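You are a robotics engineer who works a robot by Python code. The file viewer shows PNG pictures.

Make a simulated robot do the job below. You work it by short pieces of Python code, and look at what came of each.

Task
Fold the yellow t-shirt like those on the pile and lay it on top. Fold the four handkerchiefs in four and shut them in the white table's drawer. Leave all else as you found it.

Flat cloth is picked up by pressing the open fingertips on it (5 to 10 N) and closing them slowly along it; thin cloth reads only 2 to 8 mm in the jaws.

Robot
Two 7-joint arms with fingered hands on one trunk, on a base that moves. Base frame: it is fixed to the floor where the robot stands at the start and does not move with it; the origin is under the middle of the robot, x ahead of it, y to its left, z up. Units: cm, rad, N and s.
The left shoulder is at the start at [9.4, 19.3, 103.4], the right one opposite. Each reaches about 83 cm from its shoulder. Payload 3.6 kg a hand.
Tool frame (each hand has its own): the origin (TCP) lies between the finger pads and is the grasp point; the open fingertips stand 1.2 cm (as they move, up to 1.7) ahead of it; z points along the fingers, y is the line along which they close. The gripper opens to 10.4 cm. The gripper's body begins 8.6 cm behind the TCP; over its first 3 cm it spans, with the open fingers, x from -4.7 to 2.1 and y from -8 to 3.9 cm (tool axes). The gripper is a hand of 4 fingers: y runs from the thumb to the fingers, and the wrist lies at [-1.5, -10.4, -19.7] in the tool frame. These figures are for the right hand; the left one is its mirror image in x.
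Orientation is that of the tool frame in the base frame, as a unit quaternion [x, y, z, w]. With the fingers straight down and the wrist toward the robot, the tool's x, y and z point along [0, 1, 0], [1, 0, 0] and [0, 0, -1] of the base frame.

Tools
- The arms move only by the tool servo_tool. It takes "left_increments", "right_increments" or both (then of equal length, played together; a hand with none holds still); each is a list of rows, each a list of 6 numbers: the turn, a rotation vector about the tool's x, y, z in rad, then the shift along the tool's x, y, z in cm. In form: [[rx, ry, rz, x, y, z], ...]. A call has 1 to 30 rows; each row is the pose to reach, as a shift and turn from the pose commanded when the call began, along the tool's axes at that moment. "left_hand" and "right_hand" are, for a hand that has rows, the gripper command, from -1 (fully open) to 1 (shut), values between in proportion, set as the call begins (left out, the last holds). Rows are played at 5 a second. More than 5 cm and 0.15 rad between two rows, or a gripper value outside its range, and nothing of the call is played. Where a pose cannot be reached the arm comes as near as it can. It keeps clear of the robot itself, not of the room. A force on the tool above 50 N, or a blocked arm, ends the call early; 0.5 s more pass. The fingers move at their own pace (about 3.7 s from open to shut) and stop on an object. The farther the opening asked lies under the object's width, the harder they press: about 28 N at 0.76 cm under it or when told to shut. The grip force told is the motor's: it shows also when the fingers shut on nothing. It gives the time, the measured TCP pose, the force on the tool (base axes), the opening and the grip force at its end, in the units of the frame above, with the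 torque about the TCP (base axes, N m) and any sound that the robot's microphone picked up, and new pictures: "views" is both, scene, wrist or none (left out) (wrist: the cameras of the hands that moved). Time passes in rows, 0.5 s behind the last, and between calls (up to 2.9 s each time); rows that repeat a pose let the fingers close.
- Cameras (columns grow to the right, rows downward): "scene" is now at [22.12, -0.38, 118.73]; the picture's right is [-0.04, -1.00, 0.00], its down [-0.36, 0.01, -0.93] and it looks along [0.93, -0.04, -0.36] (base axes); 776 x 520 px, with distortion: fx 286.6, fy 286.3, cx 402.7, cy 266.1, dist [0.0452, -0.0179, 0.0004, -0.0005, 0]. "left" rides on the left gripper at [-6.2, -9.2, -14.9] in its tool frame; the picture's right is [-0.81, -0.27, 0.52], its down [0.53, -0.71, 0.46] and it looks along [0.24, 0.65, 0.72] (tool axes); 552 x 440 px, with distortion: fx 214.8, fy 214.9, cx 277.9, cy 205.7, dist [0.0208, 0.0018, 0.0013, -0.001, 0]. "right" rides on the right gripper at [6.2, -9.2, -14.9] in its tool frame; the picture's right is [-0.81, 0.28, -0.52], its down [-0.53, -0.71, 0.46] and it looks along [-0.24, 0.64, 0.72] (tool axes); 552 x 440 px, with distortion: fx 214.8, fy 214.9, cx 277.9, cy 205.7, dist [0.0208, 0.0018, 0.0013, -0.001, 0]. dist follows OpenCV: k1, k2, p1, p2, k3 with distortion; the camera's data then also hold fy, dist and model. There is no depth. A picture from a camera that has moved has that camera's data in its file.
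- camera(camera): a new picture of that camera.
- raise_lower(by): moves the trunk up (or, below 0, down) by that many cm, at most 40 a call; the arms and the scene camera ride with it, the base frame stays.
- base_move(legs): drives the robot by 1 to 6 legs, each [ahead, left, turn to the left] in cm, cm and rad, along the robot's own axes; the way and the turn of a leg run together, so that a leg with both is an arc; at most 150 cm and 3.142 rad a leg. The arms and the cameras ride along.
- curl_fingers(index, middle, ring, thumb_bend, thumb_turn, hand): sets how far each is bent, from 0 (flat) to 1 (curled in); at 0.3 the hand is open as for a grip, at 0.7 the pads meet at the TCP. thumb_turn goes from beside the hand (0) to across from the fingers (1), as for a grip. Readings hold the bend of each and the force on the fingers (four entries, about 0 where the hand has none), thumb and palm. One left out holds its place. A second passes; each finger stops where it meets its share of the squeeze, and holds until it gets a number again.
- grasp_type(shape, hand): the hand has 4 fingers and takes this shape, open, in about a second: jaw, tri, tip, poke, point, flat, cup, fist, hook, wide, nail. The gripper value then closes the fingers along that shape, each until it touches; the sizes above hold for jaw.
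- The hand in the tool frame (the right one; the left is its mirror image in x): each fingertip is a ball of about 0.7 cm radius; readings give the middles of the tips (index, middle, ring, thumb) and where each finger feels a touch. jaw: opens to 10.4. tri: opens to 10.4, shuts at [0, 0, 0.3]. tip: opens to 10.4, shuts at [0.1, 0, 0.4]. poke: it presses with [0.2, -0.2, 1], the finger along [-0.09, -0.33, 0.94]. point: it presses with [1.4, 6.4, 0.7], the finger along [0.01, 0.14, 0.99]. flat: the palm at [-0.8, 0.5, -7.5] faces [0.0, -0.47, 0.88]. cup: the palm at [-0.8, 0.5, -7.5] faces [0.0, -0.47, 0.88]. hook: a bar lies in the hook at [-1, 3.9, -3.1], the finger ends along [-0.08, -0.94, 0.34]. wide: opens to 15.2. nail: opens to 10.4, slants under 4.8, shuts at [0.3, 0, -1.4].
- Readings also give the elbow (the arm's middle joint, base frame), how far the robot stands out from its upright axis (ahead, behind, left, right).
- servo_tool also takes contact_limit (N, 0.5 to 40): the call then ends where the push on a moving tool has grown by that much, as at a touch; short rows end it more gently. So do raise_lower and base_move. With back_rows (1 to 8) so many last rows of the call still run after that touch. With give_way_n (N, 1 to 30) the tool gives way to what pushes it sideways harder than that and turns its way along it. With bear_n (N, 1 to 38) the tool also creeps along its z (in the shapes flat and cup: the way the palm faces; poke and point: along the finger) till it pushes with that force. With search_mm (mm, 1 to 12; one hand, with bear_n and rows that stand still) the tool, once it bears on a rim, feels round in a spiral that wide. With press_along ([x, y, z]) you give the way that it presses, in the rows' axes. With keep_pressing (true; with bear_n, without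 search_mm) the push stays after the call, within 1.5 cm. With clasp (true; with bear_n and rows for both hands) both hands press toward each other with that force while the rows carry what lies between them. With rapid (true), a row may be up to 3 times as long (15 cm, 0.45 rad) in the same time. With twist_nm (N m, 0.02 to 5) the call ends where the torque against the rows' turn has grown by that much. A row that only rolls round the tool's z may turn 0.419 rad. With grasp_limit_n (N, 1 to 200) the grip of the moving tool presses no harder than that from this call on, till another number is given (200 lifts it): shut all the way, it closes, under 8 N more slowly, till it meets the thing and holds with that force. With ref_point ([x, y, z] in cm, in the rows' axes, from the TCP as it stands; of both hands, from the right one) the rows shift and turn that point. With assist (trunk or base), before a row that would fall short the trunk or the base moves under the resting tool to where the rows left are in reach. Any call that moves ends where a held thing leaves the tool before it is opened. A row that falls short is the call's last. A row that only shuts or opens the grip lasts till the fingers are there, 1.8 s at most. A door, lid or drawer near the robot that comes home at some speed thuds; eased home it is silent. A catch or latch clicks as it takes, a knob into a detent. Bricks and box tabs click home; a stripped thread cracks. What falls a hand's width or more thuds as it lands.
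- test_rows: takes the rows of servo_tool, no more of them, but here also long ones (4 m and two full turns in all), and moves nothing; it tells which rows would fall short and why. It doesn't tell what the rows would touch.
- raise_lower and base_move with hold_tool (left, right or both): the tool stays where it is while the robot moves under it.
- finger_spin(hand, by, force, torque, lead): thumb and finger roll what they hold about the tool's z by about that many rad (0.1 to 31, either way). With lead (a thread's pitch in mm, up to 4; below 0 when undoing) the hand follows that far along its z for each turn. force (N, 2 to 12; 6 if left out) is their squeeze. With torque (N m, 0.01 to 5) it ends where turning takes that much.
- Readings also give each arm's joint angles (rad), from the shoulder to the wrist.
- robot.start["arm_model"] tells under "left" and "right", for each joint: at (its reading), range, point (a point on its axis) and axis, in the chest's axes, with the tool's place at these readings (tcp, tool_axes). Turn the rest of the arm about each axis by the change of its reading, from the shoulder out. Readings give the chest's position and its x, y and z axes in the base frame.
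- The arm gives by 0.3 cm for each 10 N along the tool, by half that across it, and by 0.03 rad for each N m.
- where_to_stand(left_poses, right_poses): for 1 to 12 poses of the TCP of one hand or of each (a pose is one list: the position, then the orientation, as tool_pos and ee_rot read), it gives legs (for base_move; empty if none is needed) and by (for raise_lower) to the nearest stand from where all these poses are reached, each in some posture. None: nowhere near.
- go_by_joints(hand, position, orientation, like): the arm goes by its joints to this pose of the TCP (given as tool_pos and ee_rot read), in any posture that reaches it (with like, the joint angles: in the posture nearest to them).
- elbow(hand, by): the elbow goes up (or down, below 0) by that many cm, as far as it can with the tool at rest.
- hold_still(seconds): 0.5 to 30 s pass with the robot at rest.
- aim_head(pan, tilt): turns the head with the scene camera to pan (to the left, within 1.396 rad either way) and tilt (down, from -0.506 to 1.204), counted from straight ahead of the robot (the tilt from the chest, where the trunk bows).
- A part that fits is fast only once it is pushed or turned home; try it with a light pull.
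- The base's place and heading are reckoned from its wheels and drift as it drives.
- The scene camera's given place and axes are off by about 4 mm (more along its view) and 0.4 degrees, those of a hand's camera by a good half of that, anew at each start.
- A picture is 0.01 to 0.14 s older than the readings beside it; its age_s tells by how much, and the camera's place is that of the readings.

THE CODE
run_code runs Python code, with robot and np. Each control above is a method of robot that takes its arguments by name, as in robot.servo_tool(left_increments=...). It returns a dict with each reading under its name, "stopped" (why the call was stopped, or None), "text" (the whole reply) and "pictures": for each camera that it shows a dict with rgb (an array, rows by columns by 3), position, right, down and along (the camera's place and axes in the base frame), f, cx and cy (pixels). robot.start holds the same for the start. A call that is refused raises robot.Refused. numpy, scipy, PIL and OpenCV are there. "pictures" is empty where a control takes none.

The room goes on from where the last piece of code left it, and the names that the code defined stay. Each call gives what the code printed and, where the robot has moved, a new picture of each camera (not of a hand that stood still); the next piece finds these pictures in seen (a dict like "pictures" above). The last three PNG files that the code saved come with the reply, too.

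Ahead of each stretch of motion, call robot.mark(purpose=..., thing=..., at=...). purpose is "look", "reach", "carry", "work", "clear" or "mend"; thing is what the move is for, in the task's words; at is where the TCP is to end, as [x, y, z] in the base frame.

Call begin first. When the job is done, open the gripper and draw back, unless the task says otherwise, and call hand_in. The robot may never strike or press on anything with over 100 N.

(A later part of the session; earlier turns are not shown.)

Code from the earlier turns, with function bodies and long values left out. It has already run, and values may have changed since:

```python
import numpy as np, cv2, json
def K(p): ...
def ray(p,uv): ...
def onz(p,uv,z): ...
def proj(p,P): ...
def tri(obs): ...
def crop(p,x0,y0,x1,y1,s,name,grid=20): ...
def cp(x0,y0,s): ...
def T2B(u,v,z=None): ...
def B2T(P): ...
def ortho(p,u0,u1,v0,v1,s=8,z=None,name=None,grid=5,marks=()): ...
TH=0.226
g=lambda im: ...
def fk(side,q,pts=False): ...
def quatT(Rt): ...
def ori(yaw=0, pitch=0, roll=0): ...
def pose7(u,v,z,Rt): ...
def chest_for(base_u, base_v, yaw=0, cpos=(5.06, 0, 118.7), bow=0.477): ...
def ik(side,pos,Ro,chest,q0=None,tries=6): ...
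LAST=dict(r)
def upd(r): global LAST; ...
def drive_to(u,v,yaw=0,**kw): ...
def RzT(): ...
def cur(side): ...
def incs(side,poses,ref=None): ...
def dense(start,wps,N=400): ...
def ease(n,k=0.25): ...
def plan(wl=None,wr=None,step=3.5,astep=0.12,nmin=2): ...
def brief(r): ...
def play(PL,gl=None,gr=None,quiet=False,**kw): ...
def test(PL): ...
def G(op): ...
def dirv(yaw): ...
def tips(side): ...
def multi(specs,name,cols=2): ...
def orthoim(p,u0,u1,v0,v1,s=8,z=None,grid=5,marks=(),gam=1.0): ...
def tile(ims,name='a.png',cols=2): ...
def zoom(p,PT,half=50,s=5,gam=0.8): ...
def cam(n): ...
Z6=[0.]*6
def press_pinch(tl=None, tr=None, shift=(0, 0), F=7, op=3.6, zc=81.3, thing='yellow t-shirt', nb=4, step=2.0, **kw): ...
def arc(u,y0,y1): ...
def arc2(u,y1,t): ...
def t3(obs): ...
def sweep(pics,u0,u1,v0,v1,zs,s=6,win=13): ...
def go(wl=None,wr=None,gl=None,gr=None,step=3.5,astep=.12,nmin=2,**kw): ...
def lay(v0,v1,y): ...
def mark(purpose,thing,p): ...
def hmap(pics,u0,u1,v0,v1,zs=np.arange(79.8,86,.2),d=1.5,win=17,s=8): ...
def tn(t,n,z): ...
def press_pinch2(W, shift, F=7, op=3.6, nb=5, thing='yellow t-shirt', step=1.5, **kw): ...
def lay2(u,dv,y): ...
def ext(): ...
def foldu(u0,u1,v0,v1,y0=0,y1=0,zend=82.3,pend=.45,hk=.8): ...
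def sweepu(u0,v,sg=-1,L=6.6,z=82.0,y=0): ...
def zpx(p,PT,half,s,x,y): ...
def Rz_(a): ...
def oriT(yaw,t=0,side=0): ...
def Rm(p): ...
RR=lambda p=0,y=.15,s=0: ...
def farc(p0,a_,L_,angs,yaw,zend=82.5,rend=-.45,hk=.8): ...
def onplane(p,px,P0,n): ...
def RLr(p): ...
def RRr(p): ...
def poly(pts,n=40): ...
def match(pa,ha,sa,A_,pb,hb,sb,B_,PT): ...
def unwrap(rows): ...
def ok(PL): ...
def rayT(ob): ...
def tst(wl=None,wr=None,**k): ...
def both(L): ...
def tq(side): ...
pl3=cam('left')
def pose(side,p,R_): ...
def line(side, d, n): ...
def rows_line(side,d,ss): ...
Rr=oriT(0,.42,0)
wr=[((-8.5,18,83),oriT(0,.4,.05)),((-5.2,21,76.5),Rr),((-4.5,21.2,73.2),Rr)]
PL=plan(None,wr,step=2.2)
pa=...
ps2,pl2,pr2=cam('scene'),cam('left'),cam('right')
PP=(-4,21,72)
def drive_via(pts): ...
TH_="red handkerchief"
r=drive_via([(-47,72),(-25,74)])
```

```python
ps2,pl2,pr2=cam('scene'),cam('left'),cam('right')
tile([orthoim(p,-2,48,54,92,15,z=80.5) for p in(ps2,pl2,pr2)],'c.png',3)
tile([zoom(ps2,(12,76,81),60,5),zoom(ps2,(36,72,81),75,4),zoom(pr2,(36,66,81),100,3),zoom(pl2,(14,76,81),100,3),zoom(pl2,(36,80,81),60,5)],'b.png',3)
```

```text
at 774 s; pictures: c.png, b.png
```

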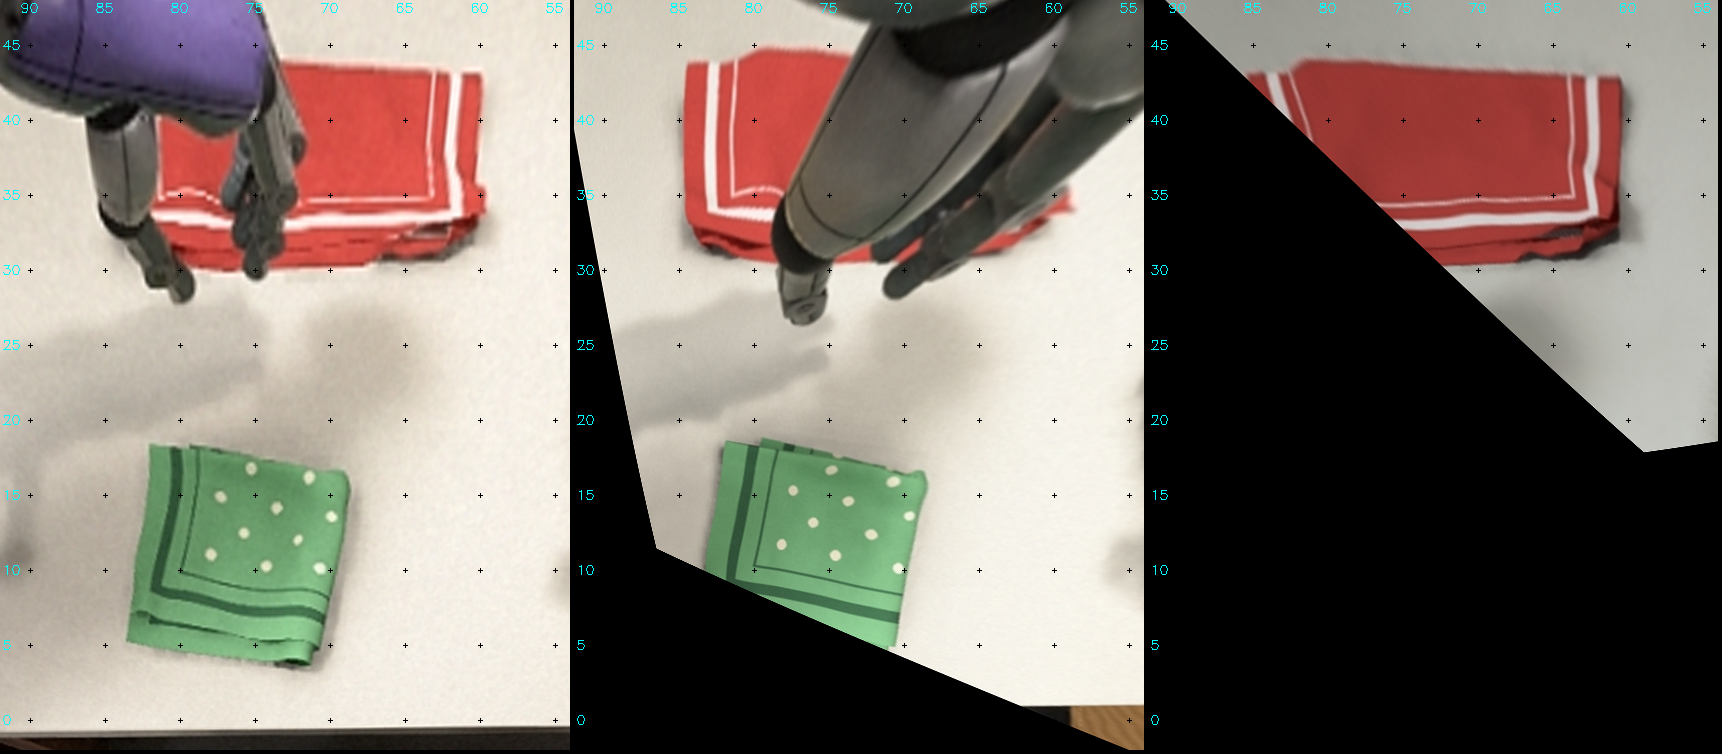

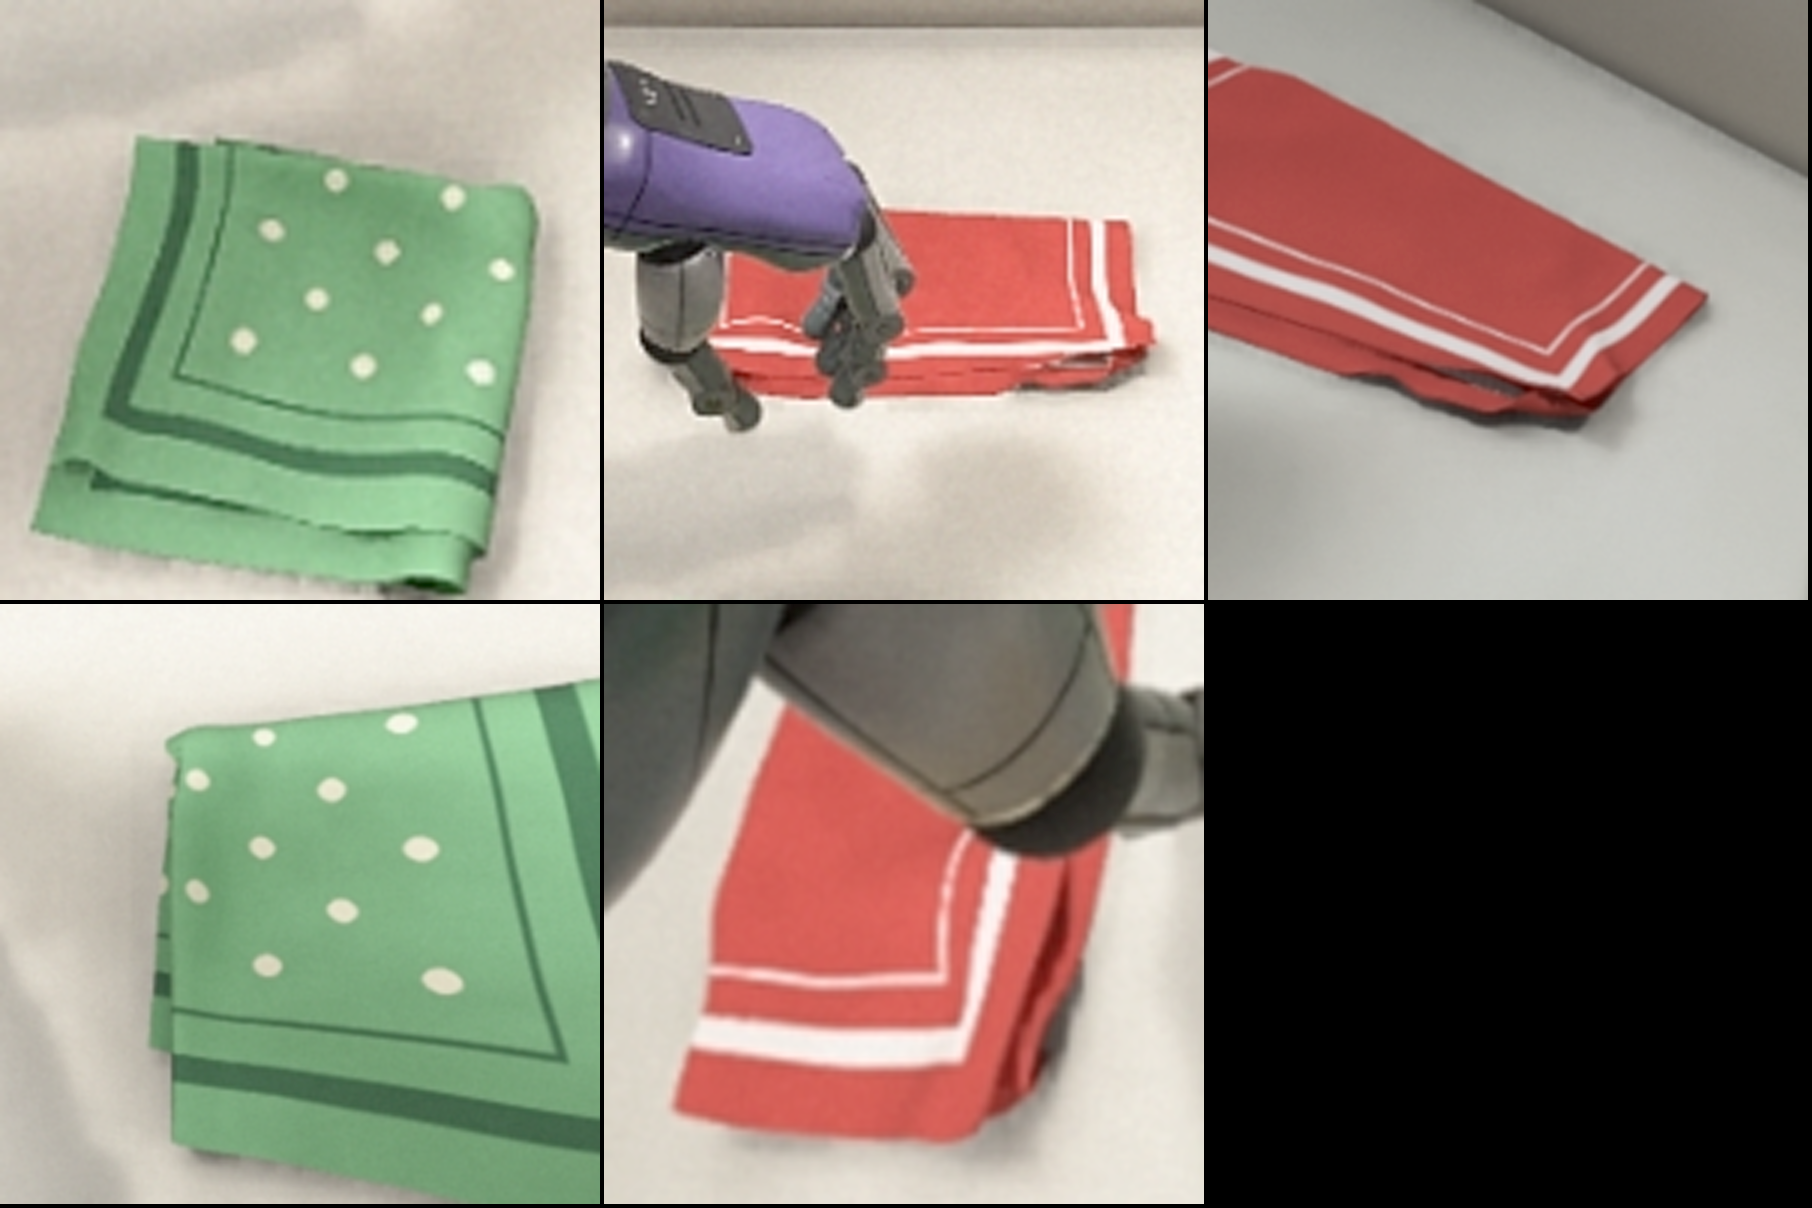

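```python
PR=(36,61,81)
tile([zoom(pr2,PR,45,10,.55),zoom(ps2,PR,30,15,.6)],'b.png',2)
tile([orthoim(p,28,46,56,68,45,z=80.3,gam=.6,grid=2) for p in(ps2,pr2,pl3)],'c.png',3)
```

```text
at 774 s; pictures: b.png, c.png
```

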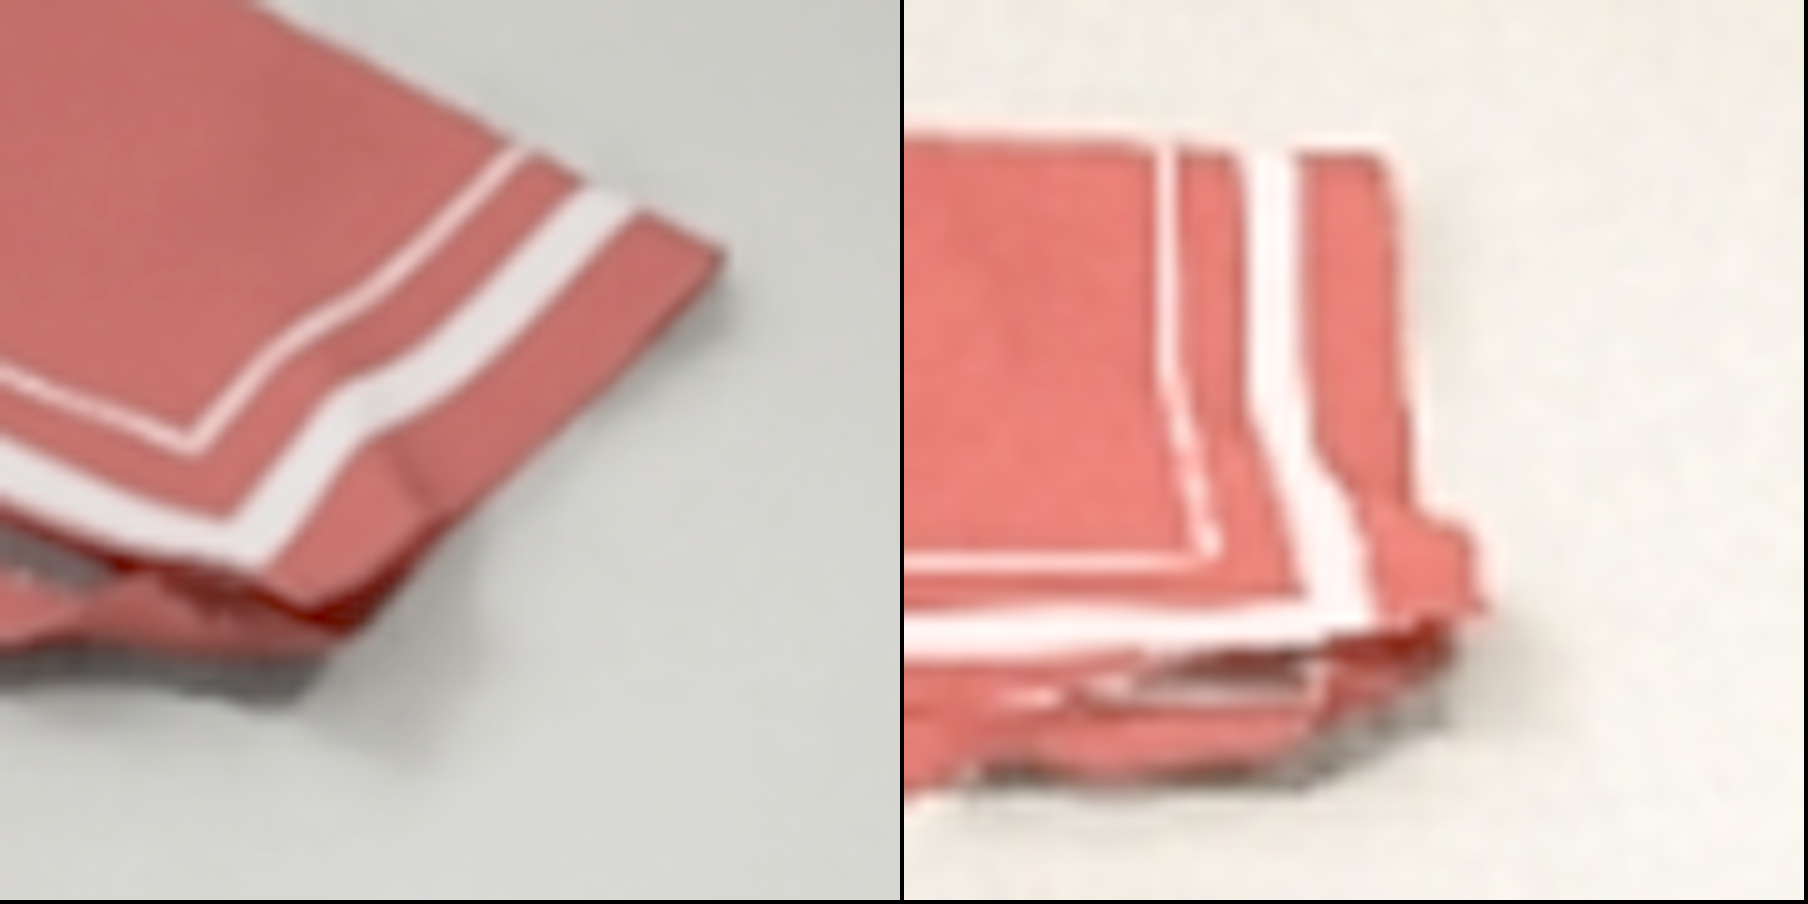

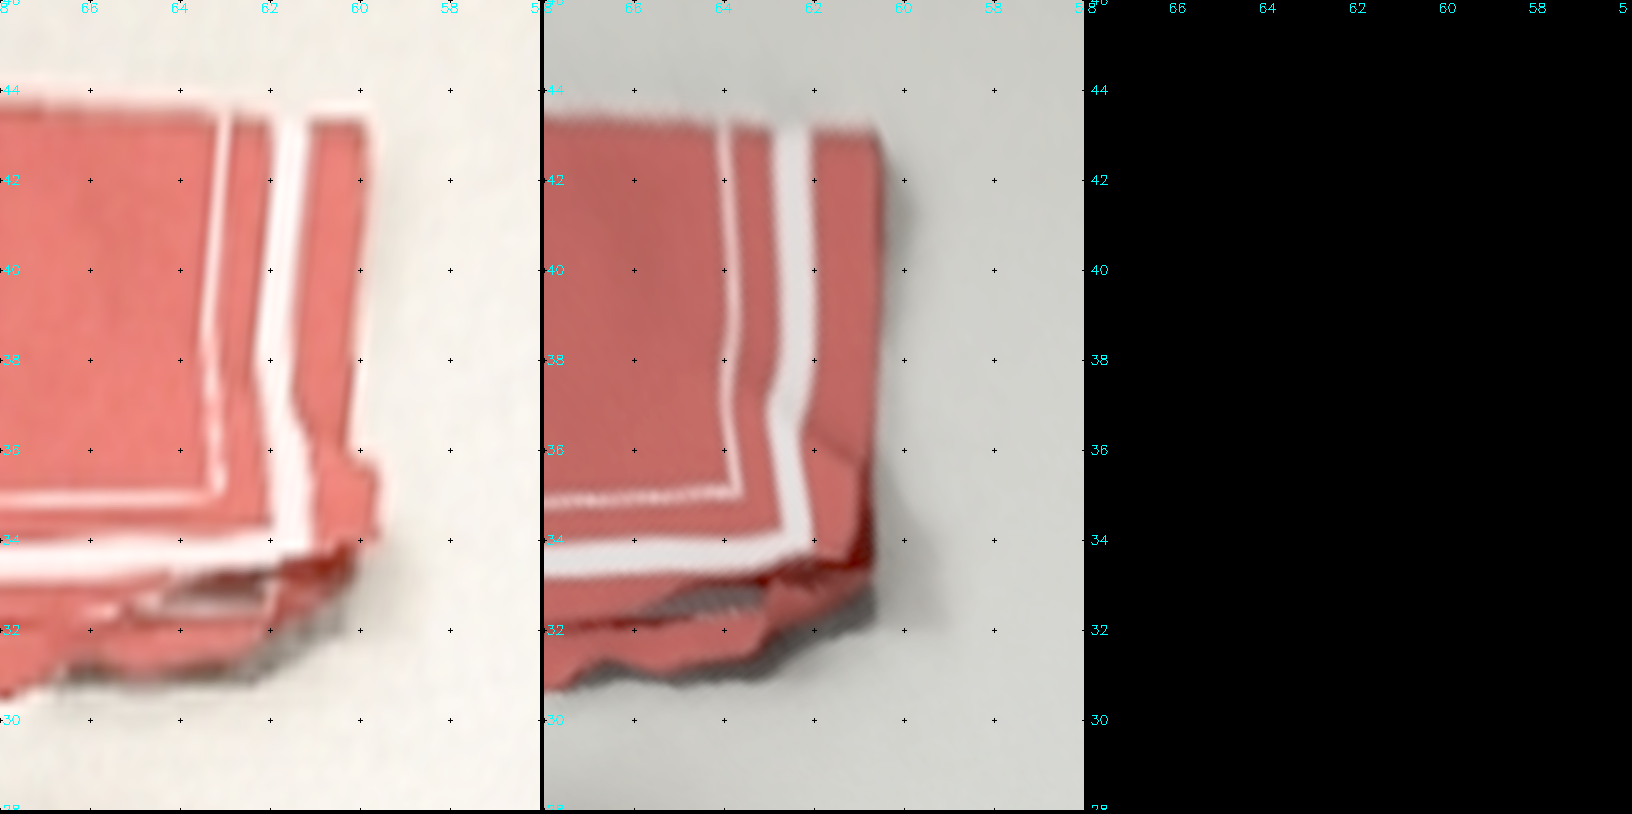

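```python
Rl=oriT(-1.57,-.02,0)
wl=[((32,69,87.5),oriT(-1.45,.03)),((37,63.8,85),Rl),((37.2,63.4,81.9),Rl)]
lift=[((37.2,64.9,81.3),Rl),((37.2,66,86),Rl),((37,70,92),Rl),((36.6,75,99),oriT(-1.5,.03)),((35,78,105),oriT(-1.4,.08))]
if tst(wl+lift,None,step=2):
    mark("reach",TH_,(37.2,63.4,81.3))
    r=go(wl,None,gl=G(3.0),step=2,quiet=True)
    t0=tq('left');pa_=cam('left')
    r=upd(robot.servo_tool(left_increments=[Z6]*5,bear_n=8));brief(r)
    t1=tq('left');dT=t1[0]-t0[0];dF=t1[1]-t0[1];print(dT,dF)
    print('centre of push: du %.2f dv %.2f'%((-dT[1]*100-1.0*dF[0])/dF[2],(dT[0]*100-1.0*dF[1])/dF[2]))
    print(tips('left').round(2))
    pr3=cam('right');pl3=cam('left');ps3=cam('scene')
    tile([zoom(pr3,PR,50,6,.6),zoom(ps3,PR,30,10,.6),zoom(pl3,PR,60,5)],'b.png',3)
```

```text
t 779.2 stopped: None 
  l [37.01 63.42 81.37] yaw -1.56 z [-0.    0.02 -1.  ] F [1.3, -1.2, 4.9] open 3.0 grip 0.1 ff [0.0, 0.0, 0.1, 0.0, 0.0, 0.1] elb [ 12.  84. 106.]
  r [28.11 49.19 92.81] yaw -0.03 z [ 0.38  0.09 -0.92] F [-0.3, -0.4, -0.7] open 3.0 grip 0.0 ff [0.0, 0.0, 0.0, 0.0, 0.1, 0.0] elb [-9. 30. 93.]
  > left hand out of reach, approached as far as the arm can: row 3 (row 3: the arm is stretched; short by 0.0 cm and 0.0 rad)
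  > left joints allow a turn about the tool's z of: [0.0, 0.0]
  > stops so far: 2, the hardest at 61 N
[-0.13 -0.02  0.02] [ 0.74 -0.79  5.8 ]
centre of push: du 0.25 dv -2.07
[[36.42 61.26 80.88]
 [38.08 61.21 80.98]
 [39.8  61.16 81.34]
 [37.05 65.6  81.12]]
at 779 s; pictures: scene, left, b.png
```

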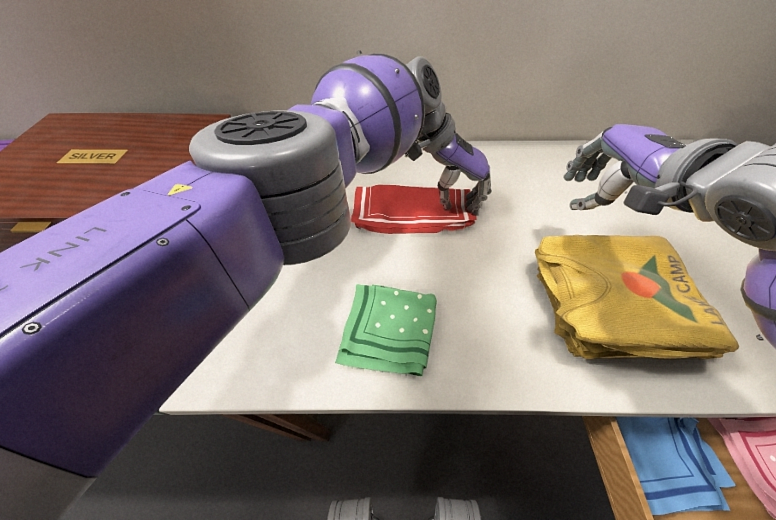

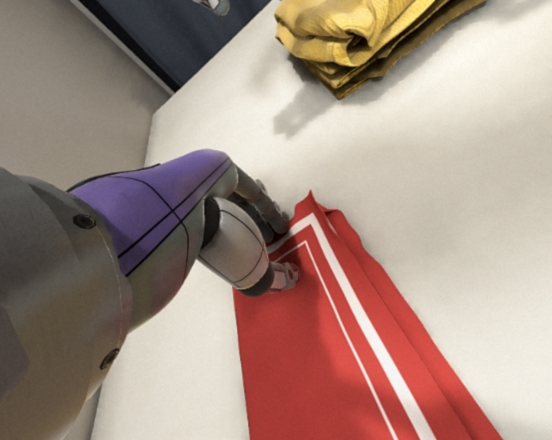

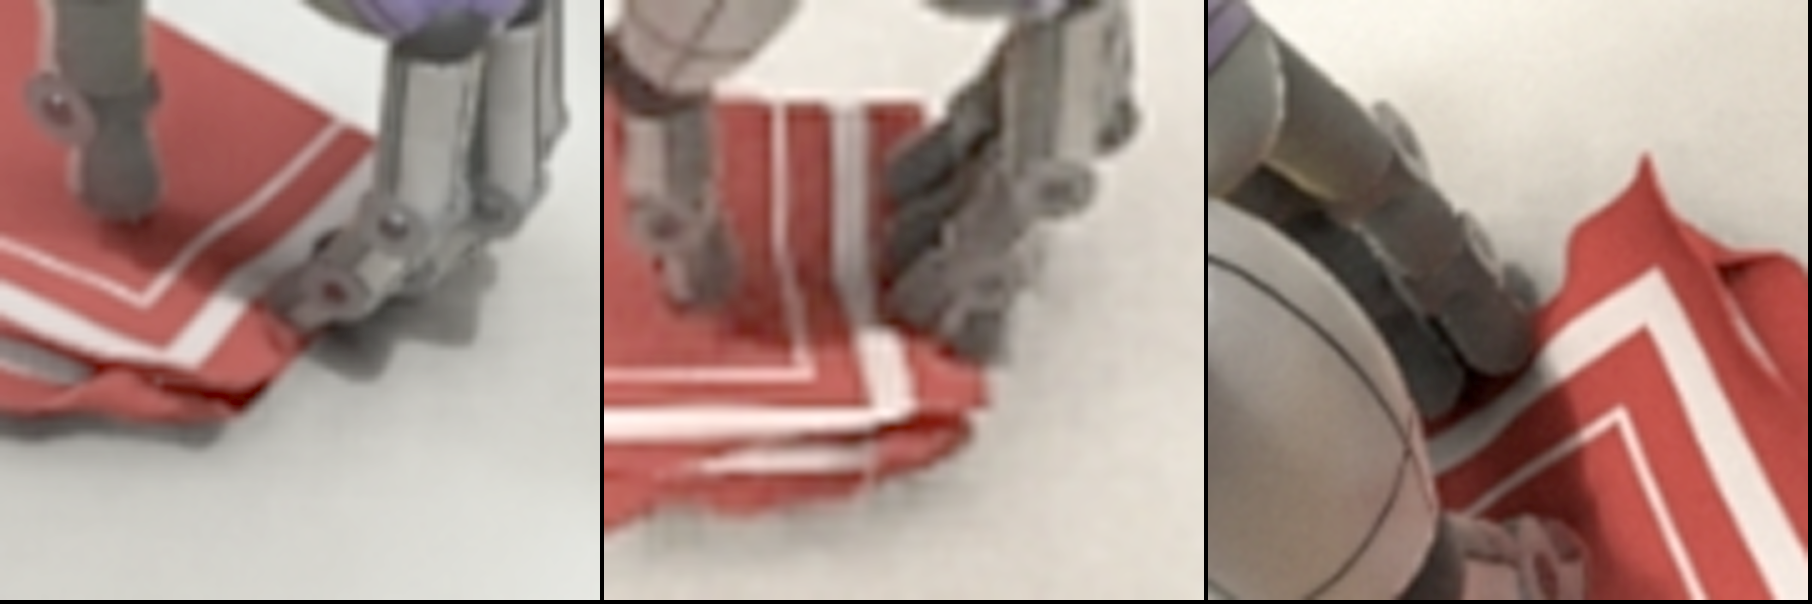

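```python
Rl=oriT(-1.57,.012,.03)
p0=cur('left')[0]
PL=plan([(p0,Rl)],None,step=1,astep=.02,nmin=3)
rows=incs('left',PL['left']);rows=[r_[:3]+[0,0,0] for r_ in rows]
r=upd(robot.servo_tool(left_increments=rows+[rows[-1]]*2,bear_n=8));brief(r)
t1=tq('left');dT=t1[0]-t0[0];dF=t1[1]-t0[1];print(dT,dF)
print('centre of push: du %.2f dv %.2f'%((-dT[1]*100-1.0*dF[0])/dF[2],(dT[0]*100-1.0*dF[1])/dF[2]))
print(tips('left').round(2))
```

```text
t 780.6 stopped: None 
  l [36.99 63.43 81.34] yaw -1.58 z [ 0.03 -0.01 -1.  ] F [0.4, -0.4, 9.4] open 2.73 grip 0.1 ff [0.0, 0.0, 0.0, 0.0, 0.1, 0.1] elb [ 13.  87. 106.]
  r [28.08 49.21 92.83] yaw -0.03 z [ 0.38  0.09 -0.92] F [-0.2, -0.5, -0.5] open 3.0 grip 0.0 ff [0.0, 0.0, 0.0, 0.0, 0.0, 0.0] elb [-9. 30. 93.]
  > left joints allow a turn about the tool's z of: [0.0, -0.524]
  > stops so far: 2, the hardest at 61 N
[-0.09  0.06 -0.03] [ 0.04  0.19 10.3 ]
centre of push: du -0.60 dv -0.88
[[36.36 61.36 80.92]
 [38.04 61.2  81.05]
 [39.75 61.13 81.46]
 [37.03 65.6  81.01]]
at 781 s; pictures: scene
```

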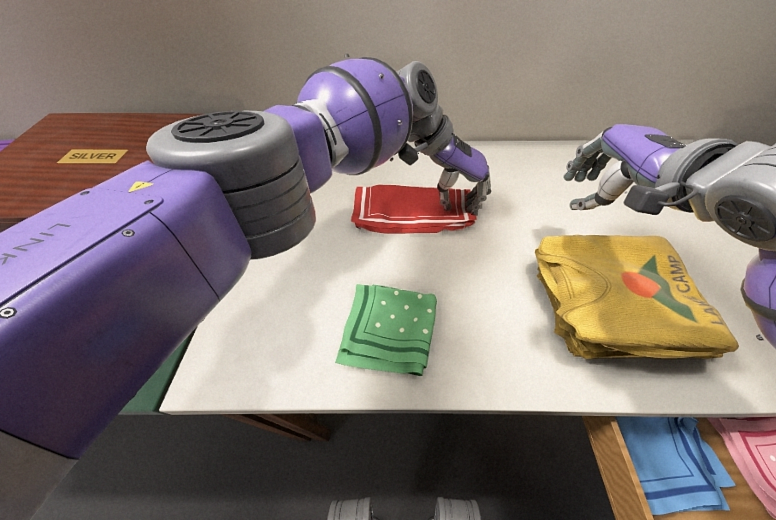

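```python
mark("work",TH_,(37,64.9,81.3))
n=9
r=upd(robot.servo_tool(left_increments=[[.015*min(1,(i+1)/6),0,0,0,-1.45*min(1,(i+1)/6),0] for i in range(n)],left_hand=1,bear_n=9));brief(r)
t1=tq('left');print(t1[0]-t0[0],t1[1]-t0[1])
pl3=cam('left');pr3=cam('right')
p0=cur('left')[0];Rl=oriT(-1.57,0,.02)
mark("carry",TH_,(37,66.2,86))
r=go([(p0+[0,.2,2.3],Rl),(p0+[0,1.3,5],Rl)],None,step=1.0)
pl4=cam('left');pr4=cam('right')
PT=(37,65,84)
tile([zoom(pr3,PT,60,5,.6),zoom(pl3,PT,60,5),zoom(pr4,PT,60,5,.6),zoom(pl4,PT,75,4)],'b.png',2)
```

```text
t 782.8 stopped: None 
  l [37.06 64.81 81.34] yaw -1.58 z [ 0.04  0.   -1.  ] F [1.5, -0.3, 8.7] open 0.0 grip 27.6 ff [0.1, 0.0, 0.0, 0.0, 0.0, 0.0] elb [ 13.  89. 106.]
  r [28.1  49.21 92.83] yaw -0.03 z [ 0.38  0.09 -0.92] F [-0.3, -0.5, -0.7] open 3.0 grip 0.1 ff [0.1, 0.1, 0.0, 0.0, 0.1, 0.1] elb [-9. 30. 93.]
  > left joints allow a turn about the tool's z of: [0.0, -0.524]
  > stops so far: 2, the hardest at 61 N
[-0.04 -0.06 -0.01] [1.14 0.05 9.6 ]
t 785.3 stopped: None 
  l [36.87 66.14 85.72] yaw -1.57 z [ 0.01  0.   -1.  ] F [0.5, -0.4, -0.9] open 0.0 grip 28.7 ff [0.0, 0.0, 0.0, 0.0, 0.1, 0.1] elb [ 13.  92. 108.]
  r [28.14 49.2  92.81] yaw -0.03 z [ 0.38  0.09 -0.92] F [-0.1, -0.5, -0.6] open 3.0 grip 0.1 ff [0.0, 0.0, 0.0, 0.1, 0.1, 0.0] elb [-9. 30. 93.]
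  > left joints allow a turn about the tool's z of: [0.0, -2.443]
  > stops so far: 2, the hardest at 61 N
at 786 s; pictures: scene, left, b.png
```

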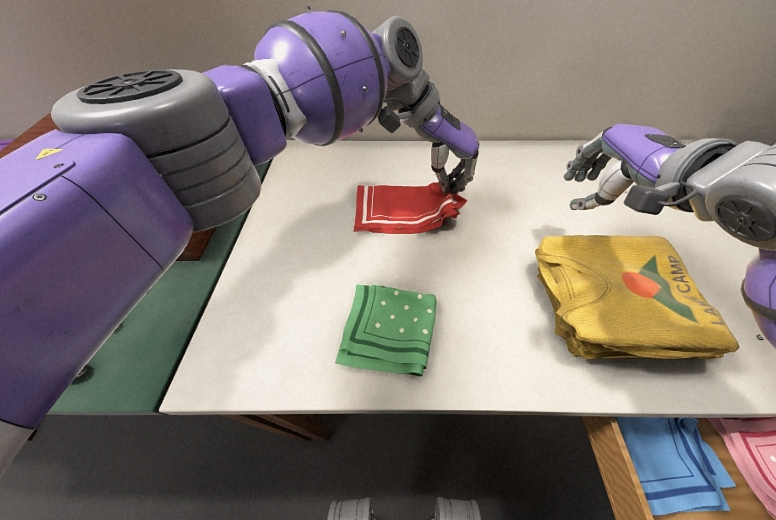

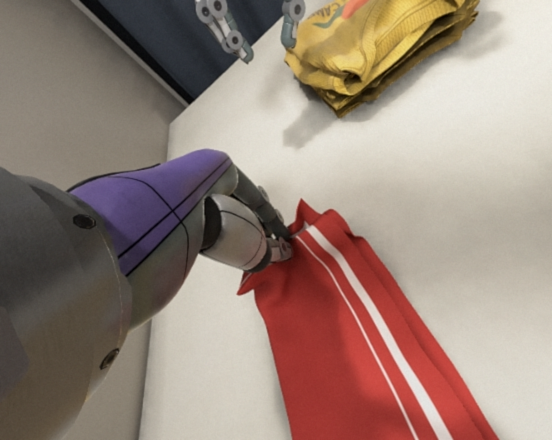

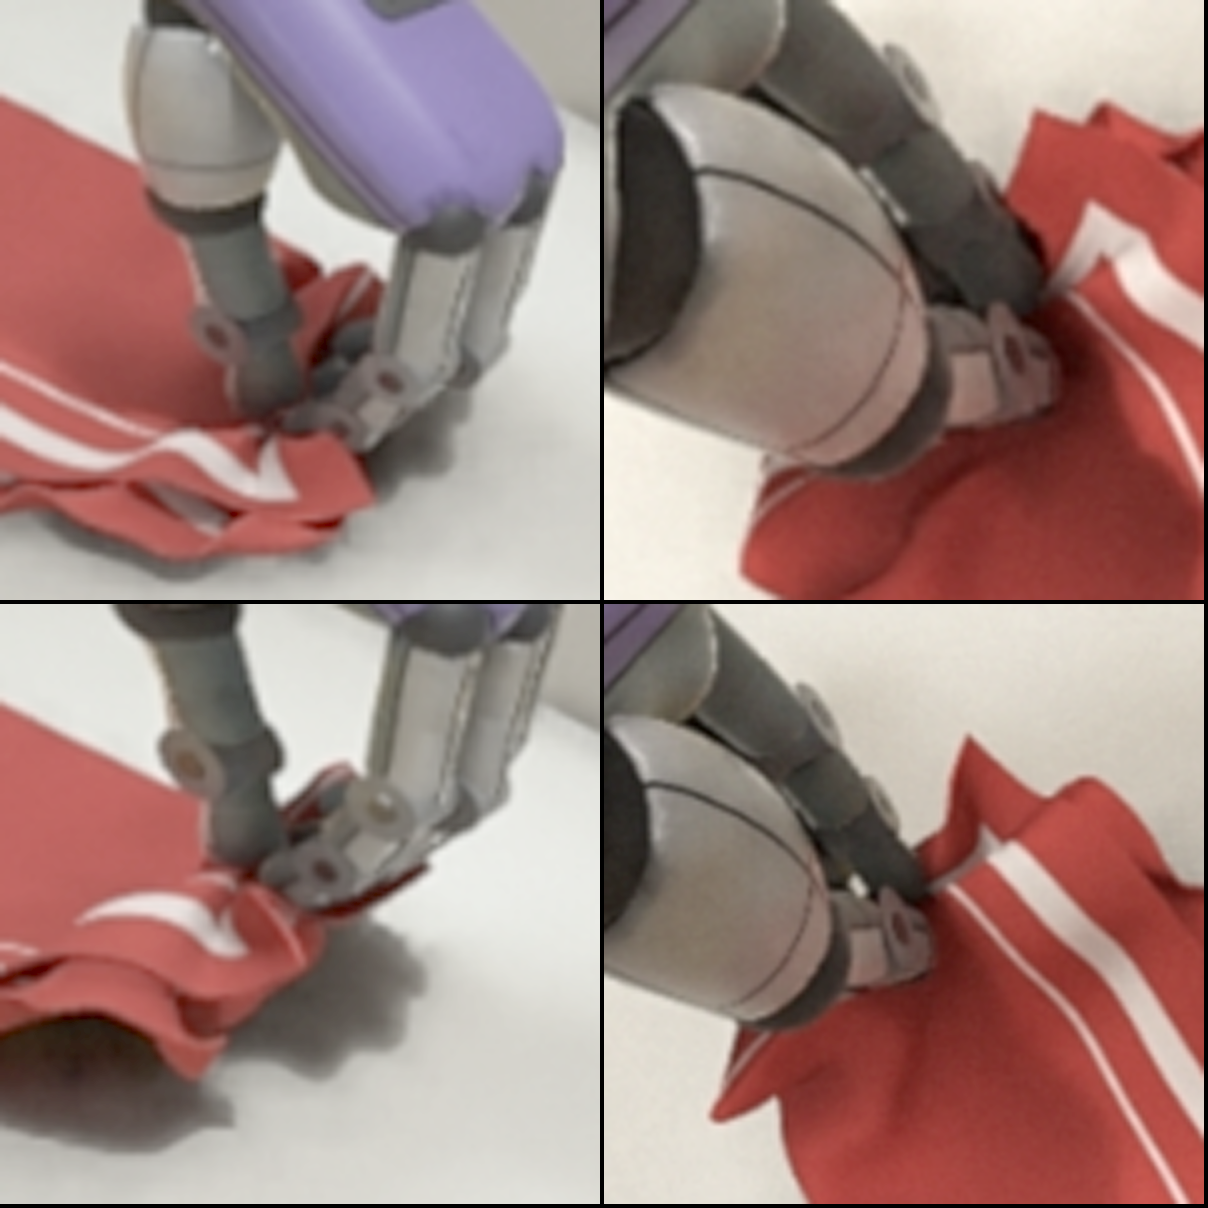

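```python
mark("carry",TH_,(23,79,106))
r=go([((36.6,70,92),oriT(-1.57,0,.02)),((35.5,75,99),oriT(-1.52,0.03)),((32,78,104.5),oriT(-1.45,.06)),((23,79,106.5),oriT(-1.4,.08))],None,step=2)
pl4=cam('left');ps4=cam('scene')
PT=(23,79,96)
tile([zoom(ps4,PT,133,3),zoom(pl4,PT,133,3)],'b.png',2)
```

```text
t 790.5 stopped: None 
  l [ 23.03  79.14 106.51] yaw -1.40 z [ 0.01 -0.08 -1.  ] F [0.5, -0.6, -1.1] open 0.0 grip 27.6 ff [0.0, 0.1, 0.1, 0.1, 0.0, 0.0] elb [  5. 113. 118.]
  r [28.13 49.21 92.8 ] yaw -0.03 z [ 0.38  0.09 -0.92] F [-0.2, -0.1, -0.7] open 3.0 grip 0.1 ff [0.0, 0.0, 0.0, 0.0, 0.0, 0.0] elb [-9. 30. 93.]
  > left joints allow a turn about the tool's z of: [2.269, -3.84]
  > stops so far: 2, the hardest at 61 N
at 791 s; pictures: scene, left, b.png
```

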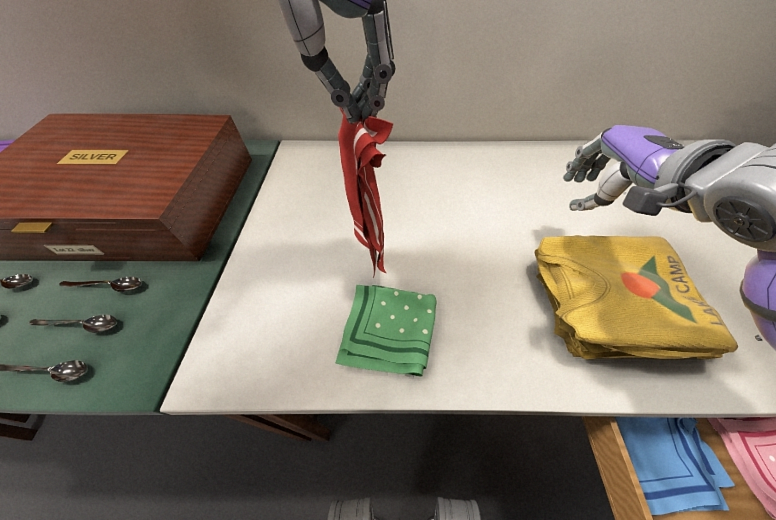

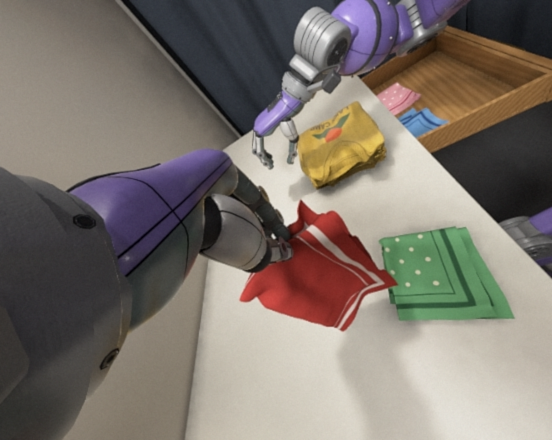

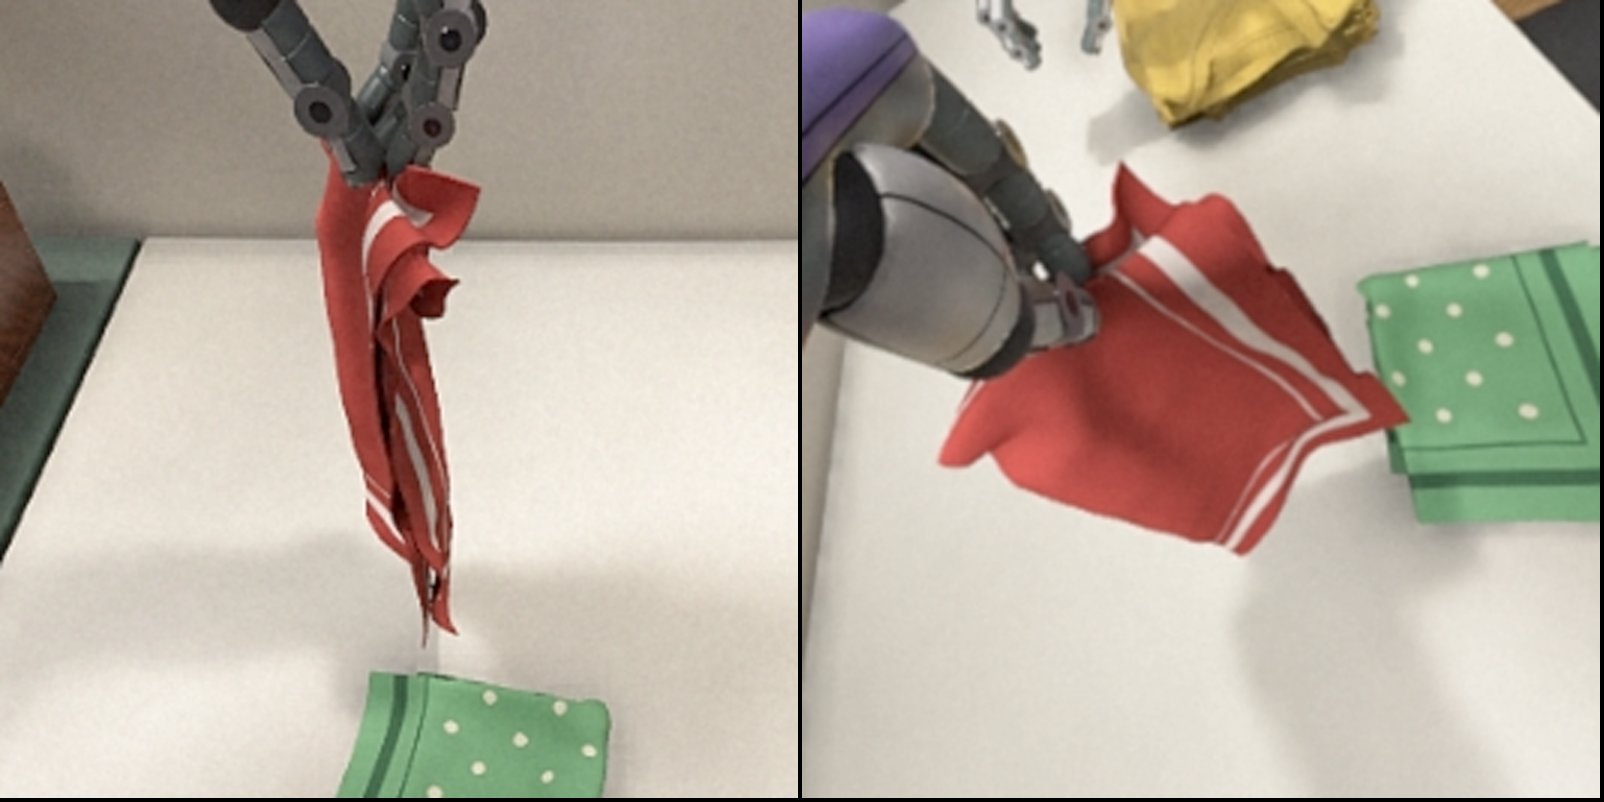

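```python
mark("carry",TH_,(-11,60,106.5))
r=drive_via([(-48,72),(-59,54)]);brief(r);print(ext())
ps2,pl2,pr2=cam('scene'),cam('left'),cam('right')
tile([orthoim(ps2,-30,8,4,50,18,z=71.3),orthoim(pl2,-30,8,4,50,18,z=71.3)],'c.png',2)
```

```text
base [-59.06  54.27] 0.016 None
t 794.6 stopped: None 
  l [-10.37  60.21 106.51] yaw -1.39 z [ 0.02 -0.08 -1.  ] F [0.1, -0.2, -1.1] open 0.0 grip 27.7 ff [0.1, 0.1, 0.1, 0.1, 0.1, 0.0] elb [-28.  94. 118.]
  r [-5.1  30.33 92.79] yaw -0.02 z [ 0.38  0.1  -0.92] F [0.0, 0.1, -0.6] open 3.0 grip 0.1 ff [0.0, 0.0, 0.0, 0.0, 0.0, 0.0] elb [-42.  11.  93.]
  > stops so far: 2, the hardest at 61 N
3.3
at 795 s; pictures: scene, right, left, c.png
```

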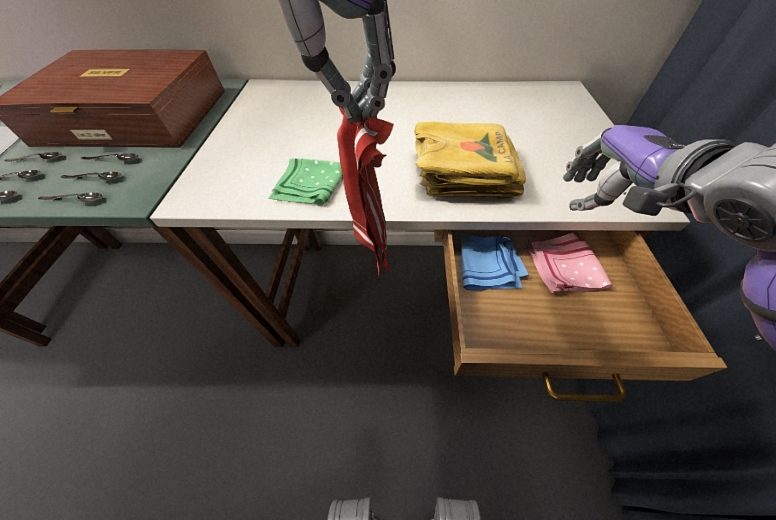

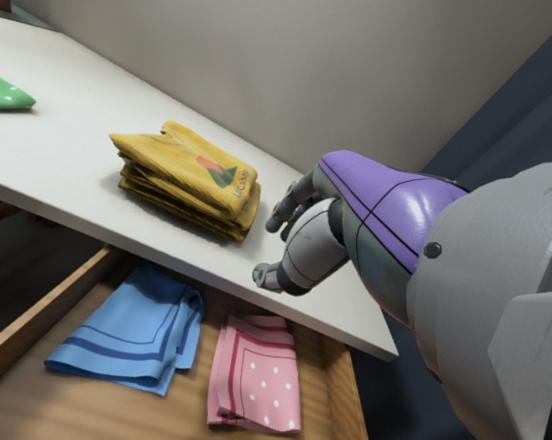

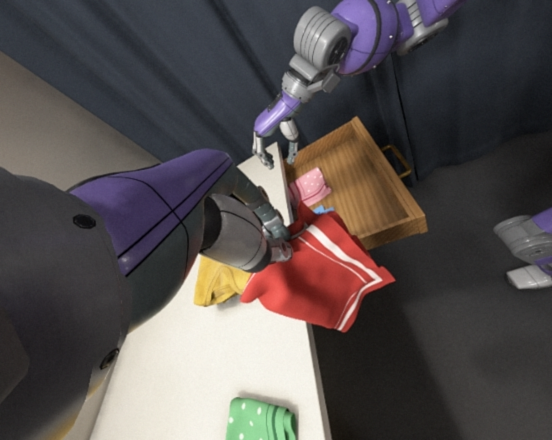

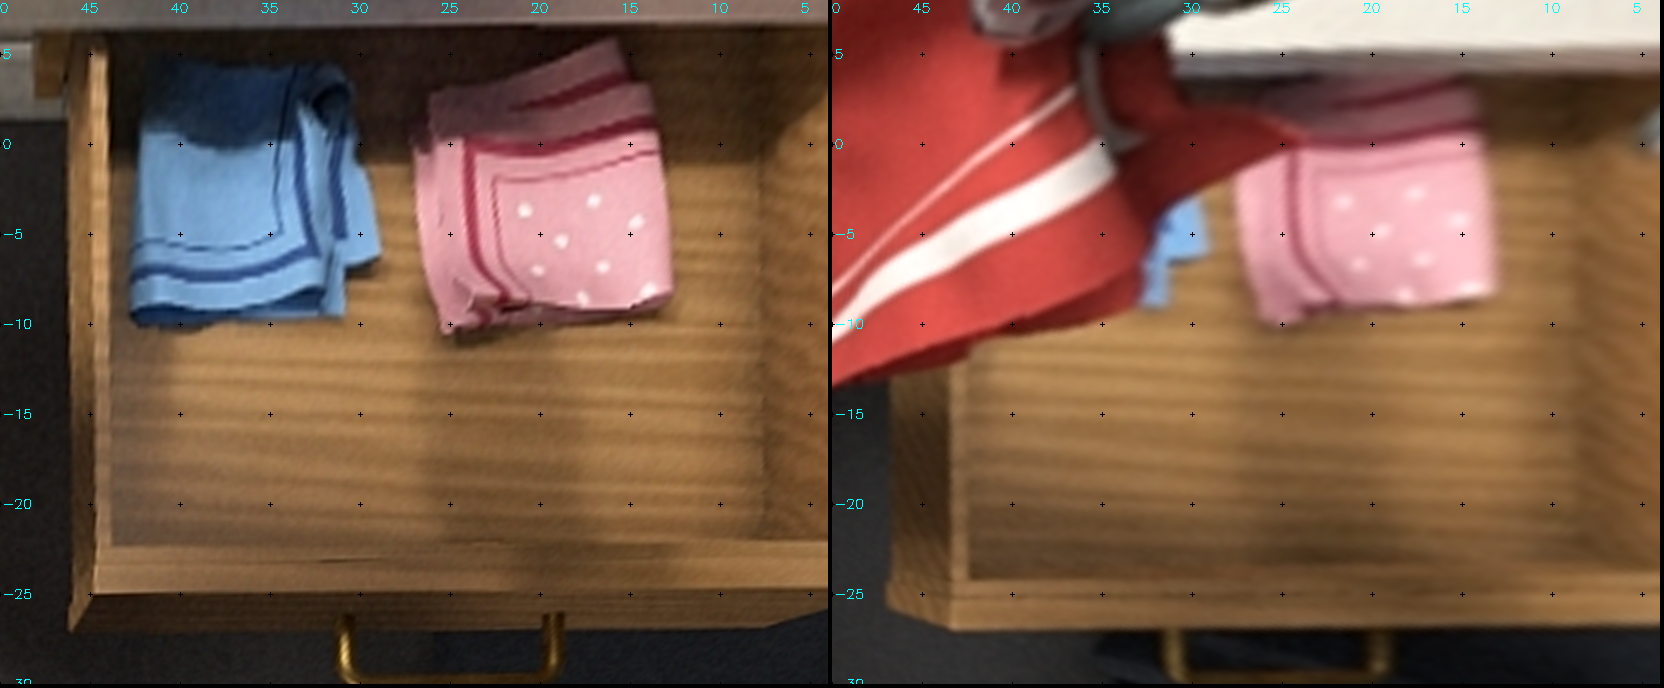

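```python
Rl=oriT(-1.62,0,0)
wl=[((-14,48,103),oriT(-1.5,.04)),((-16.3,36,99),Rl),((-16.5,30,95),Rl)]
wr=[((-4,18,92),oriT(0,.45,.05)),((-4,11,90),oriT(0,.5,0))]
PL=plan(wl,wr,step=2.4,astep=.1)
print(min(np.linalg.norm(a[0]-b[0]) for a,b in zip(PL['left'],PL['right'])))
R2=oriT(-1.75)
print(tst(wl+[((-16.5,29.5,91),R2),((-16.5,42,83.5),R2),((-16.5,38,80),R2),((-16.5,34.5,73.2),oriT(-1.6,-.05))],None,step=3))
if ok(PL):
    mark("carry",TH_,(-16.5,30,95))
    r=play(PL);print(ext())
```

```text
23.286262044390035
TEST FAIL 37 rows: left hand would fall short: row 14, 15, 16, 17, 18, 19 (row 14: the arm would meet the other arm; short by 2.1 cm and 0.0 rad; another posture of the arm reaches the last pose; with assist the robot looks for a place from which the rows are in reach)
False
t 801.6 stopped: None 
  l [-16.45  29.98  95.05] yaw -1.62 z [ 0. -0. -1.] F [0.3, -0.6, -1.0] open 0.0 grip 27.6 ff [0.0, 0.1, 0.1, 0.0, 0.1, 0.0] elb [-21.  69. 116.]
  r [-4.04 11.03 90.05] yaw -0.00 z [ 0.47  0.   -0.88] F [-0.1, -0.1, -0.7] open 3.0 grip 0.0 ff [0.1, 0.1, 0.0, 0.1, 0.1, 0.0] elb [-51.   7.  97.]
  > left joints allow a turn about the tool's z of: [0.698, -1.571]
  > right joints allow a turn about the tool's z of: [1.571, -0.175]
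  > stops so far: 2, the hardest at 61 N
-0.8
at 802 s; pictures: scene, right, left
```

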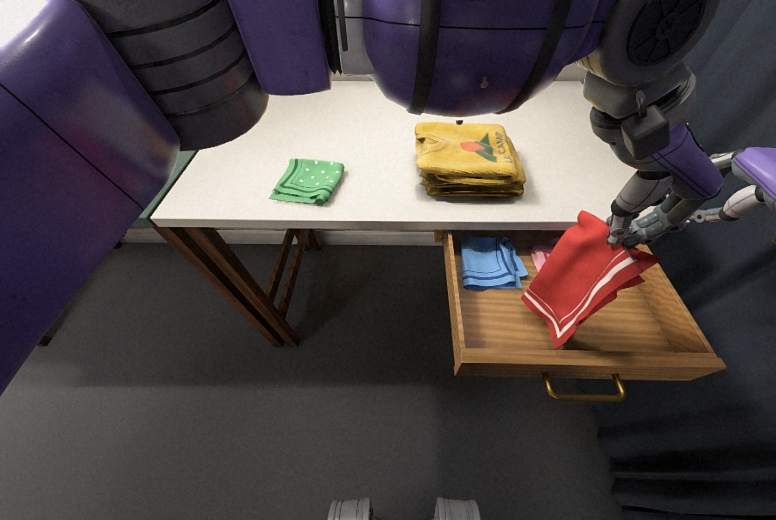

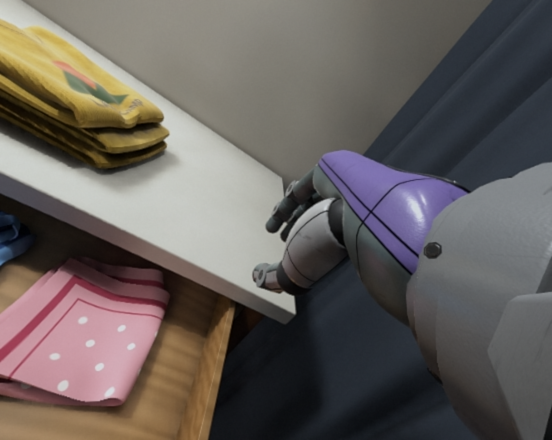

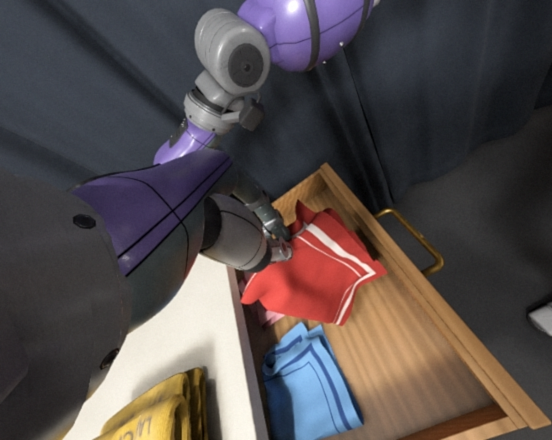

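```python
ps2,pl2,pr2=cam('scene'),cam('left'),cam('right')
PH=(-16.5,30,82)
tile([zoom(ps2,PH,100,4),zoom(pl2,PH,100,4)],'b.png',2)
```

```text
at 802 s; pictures: b.png
```

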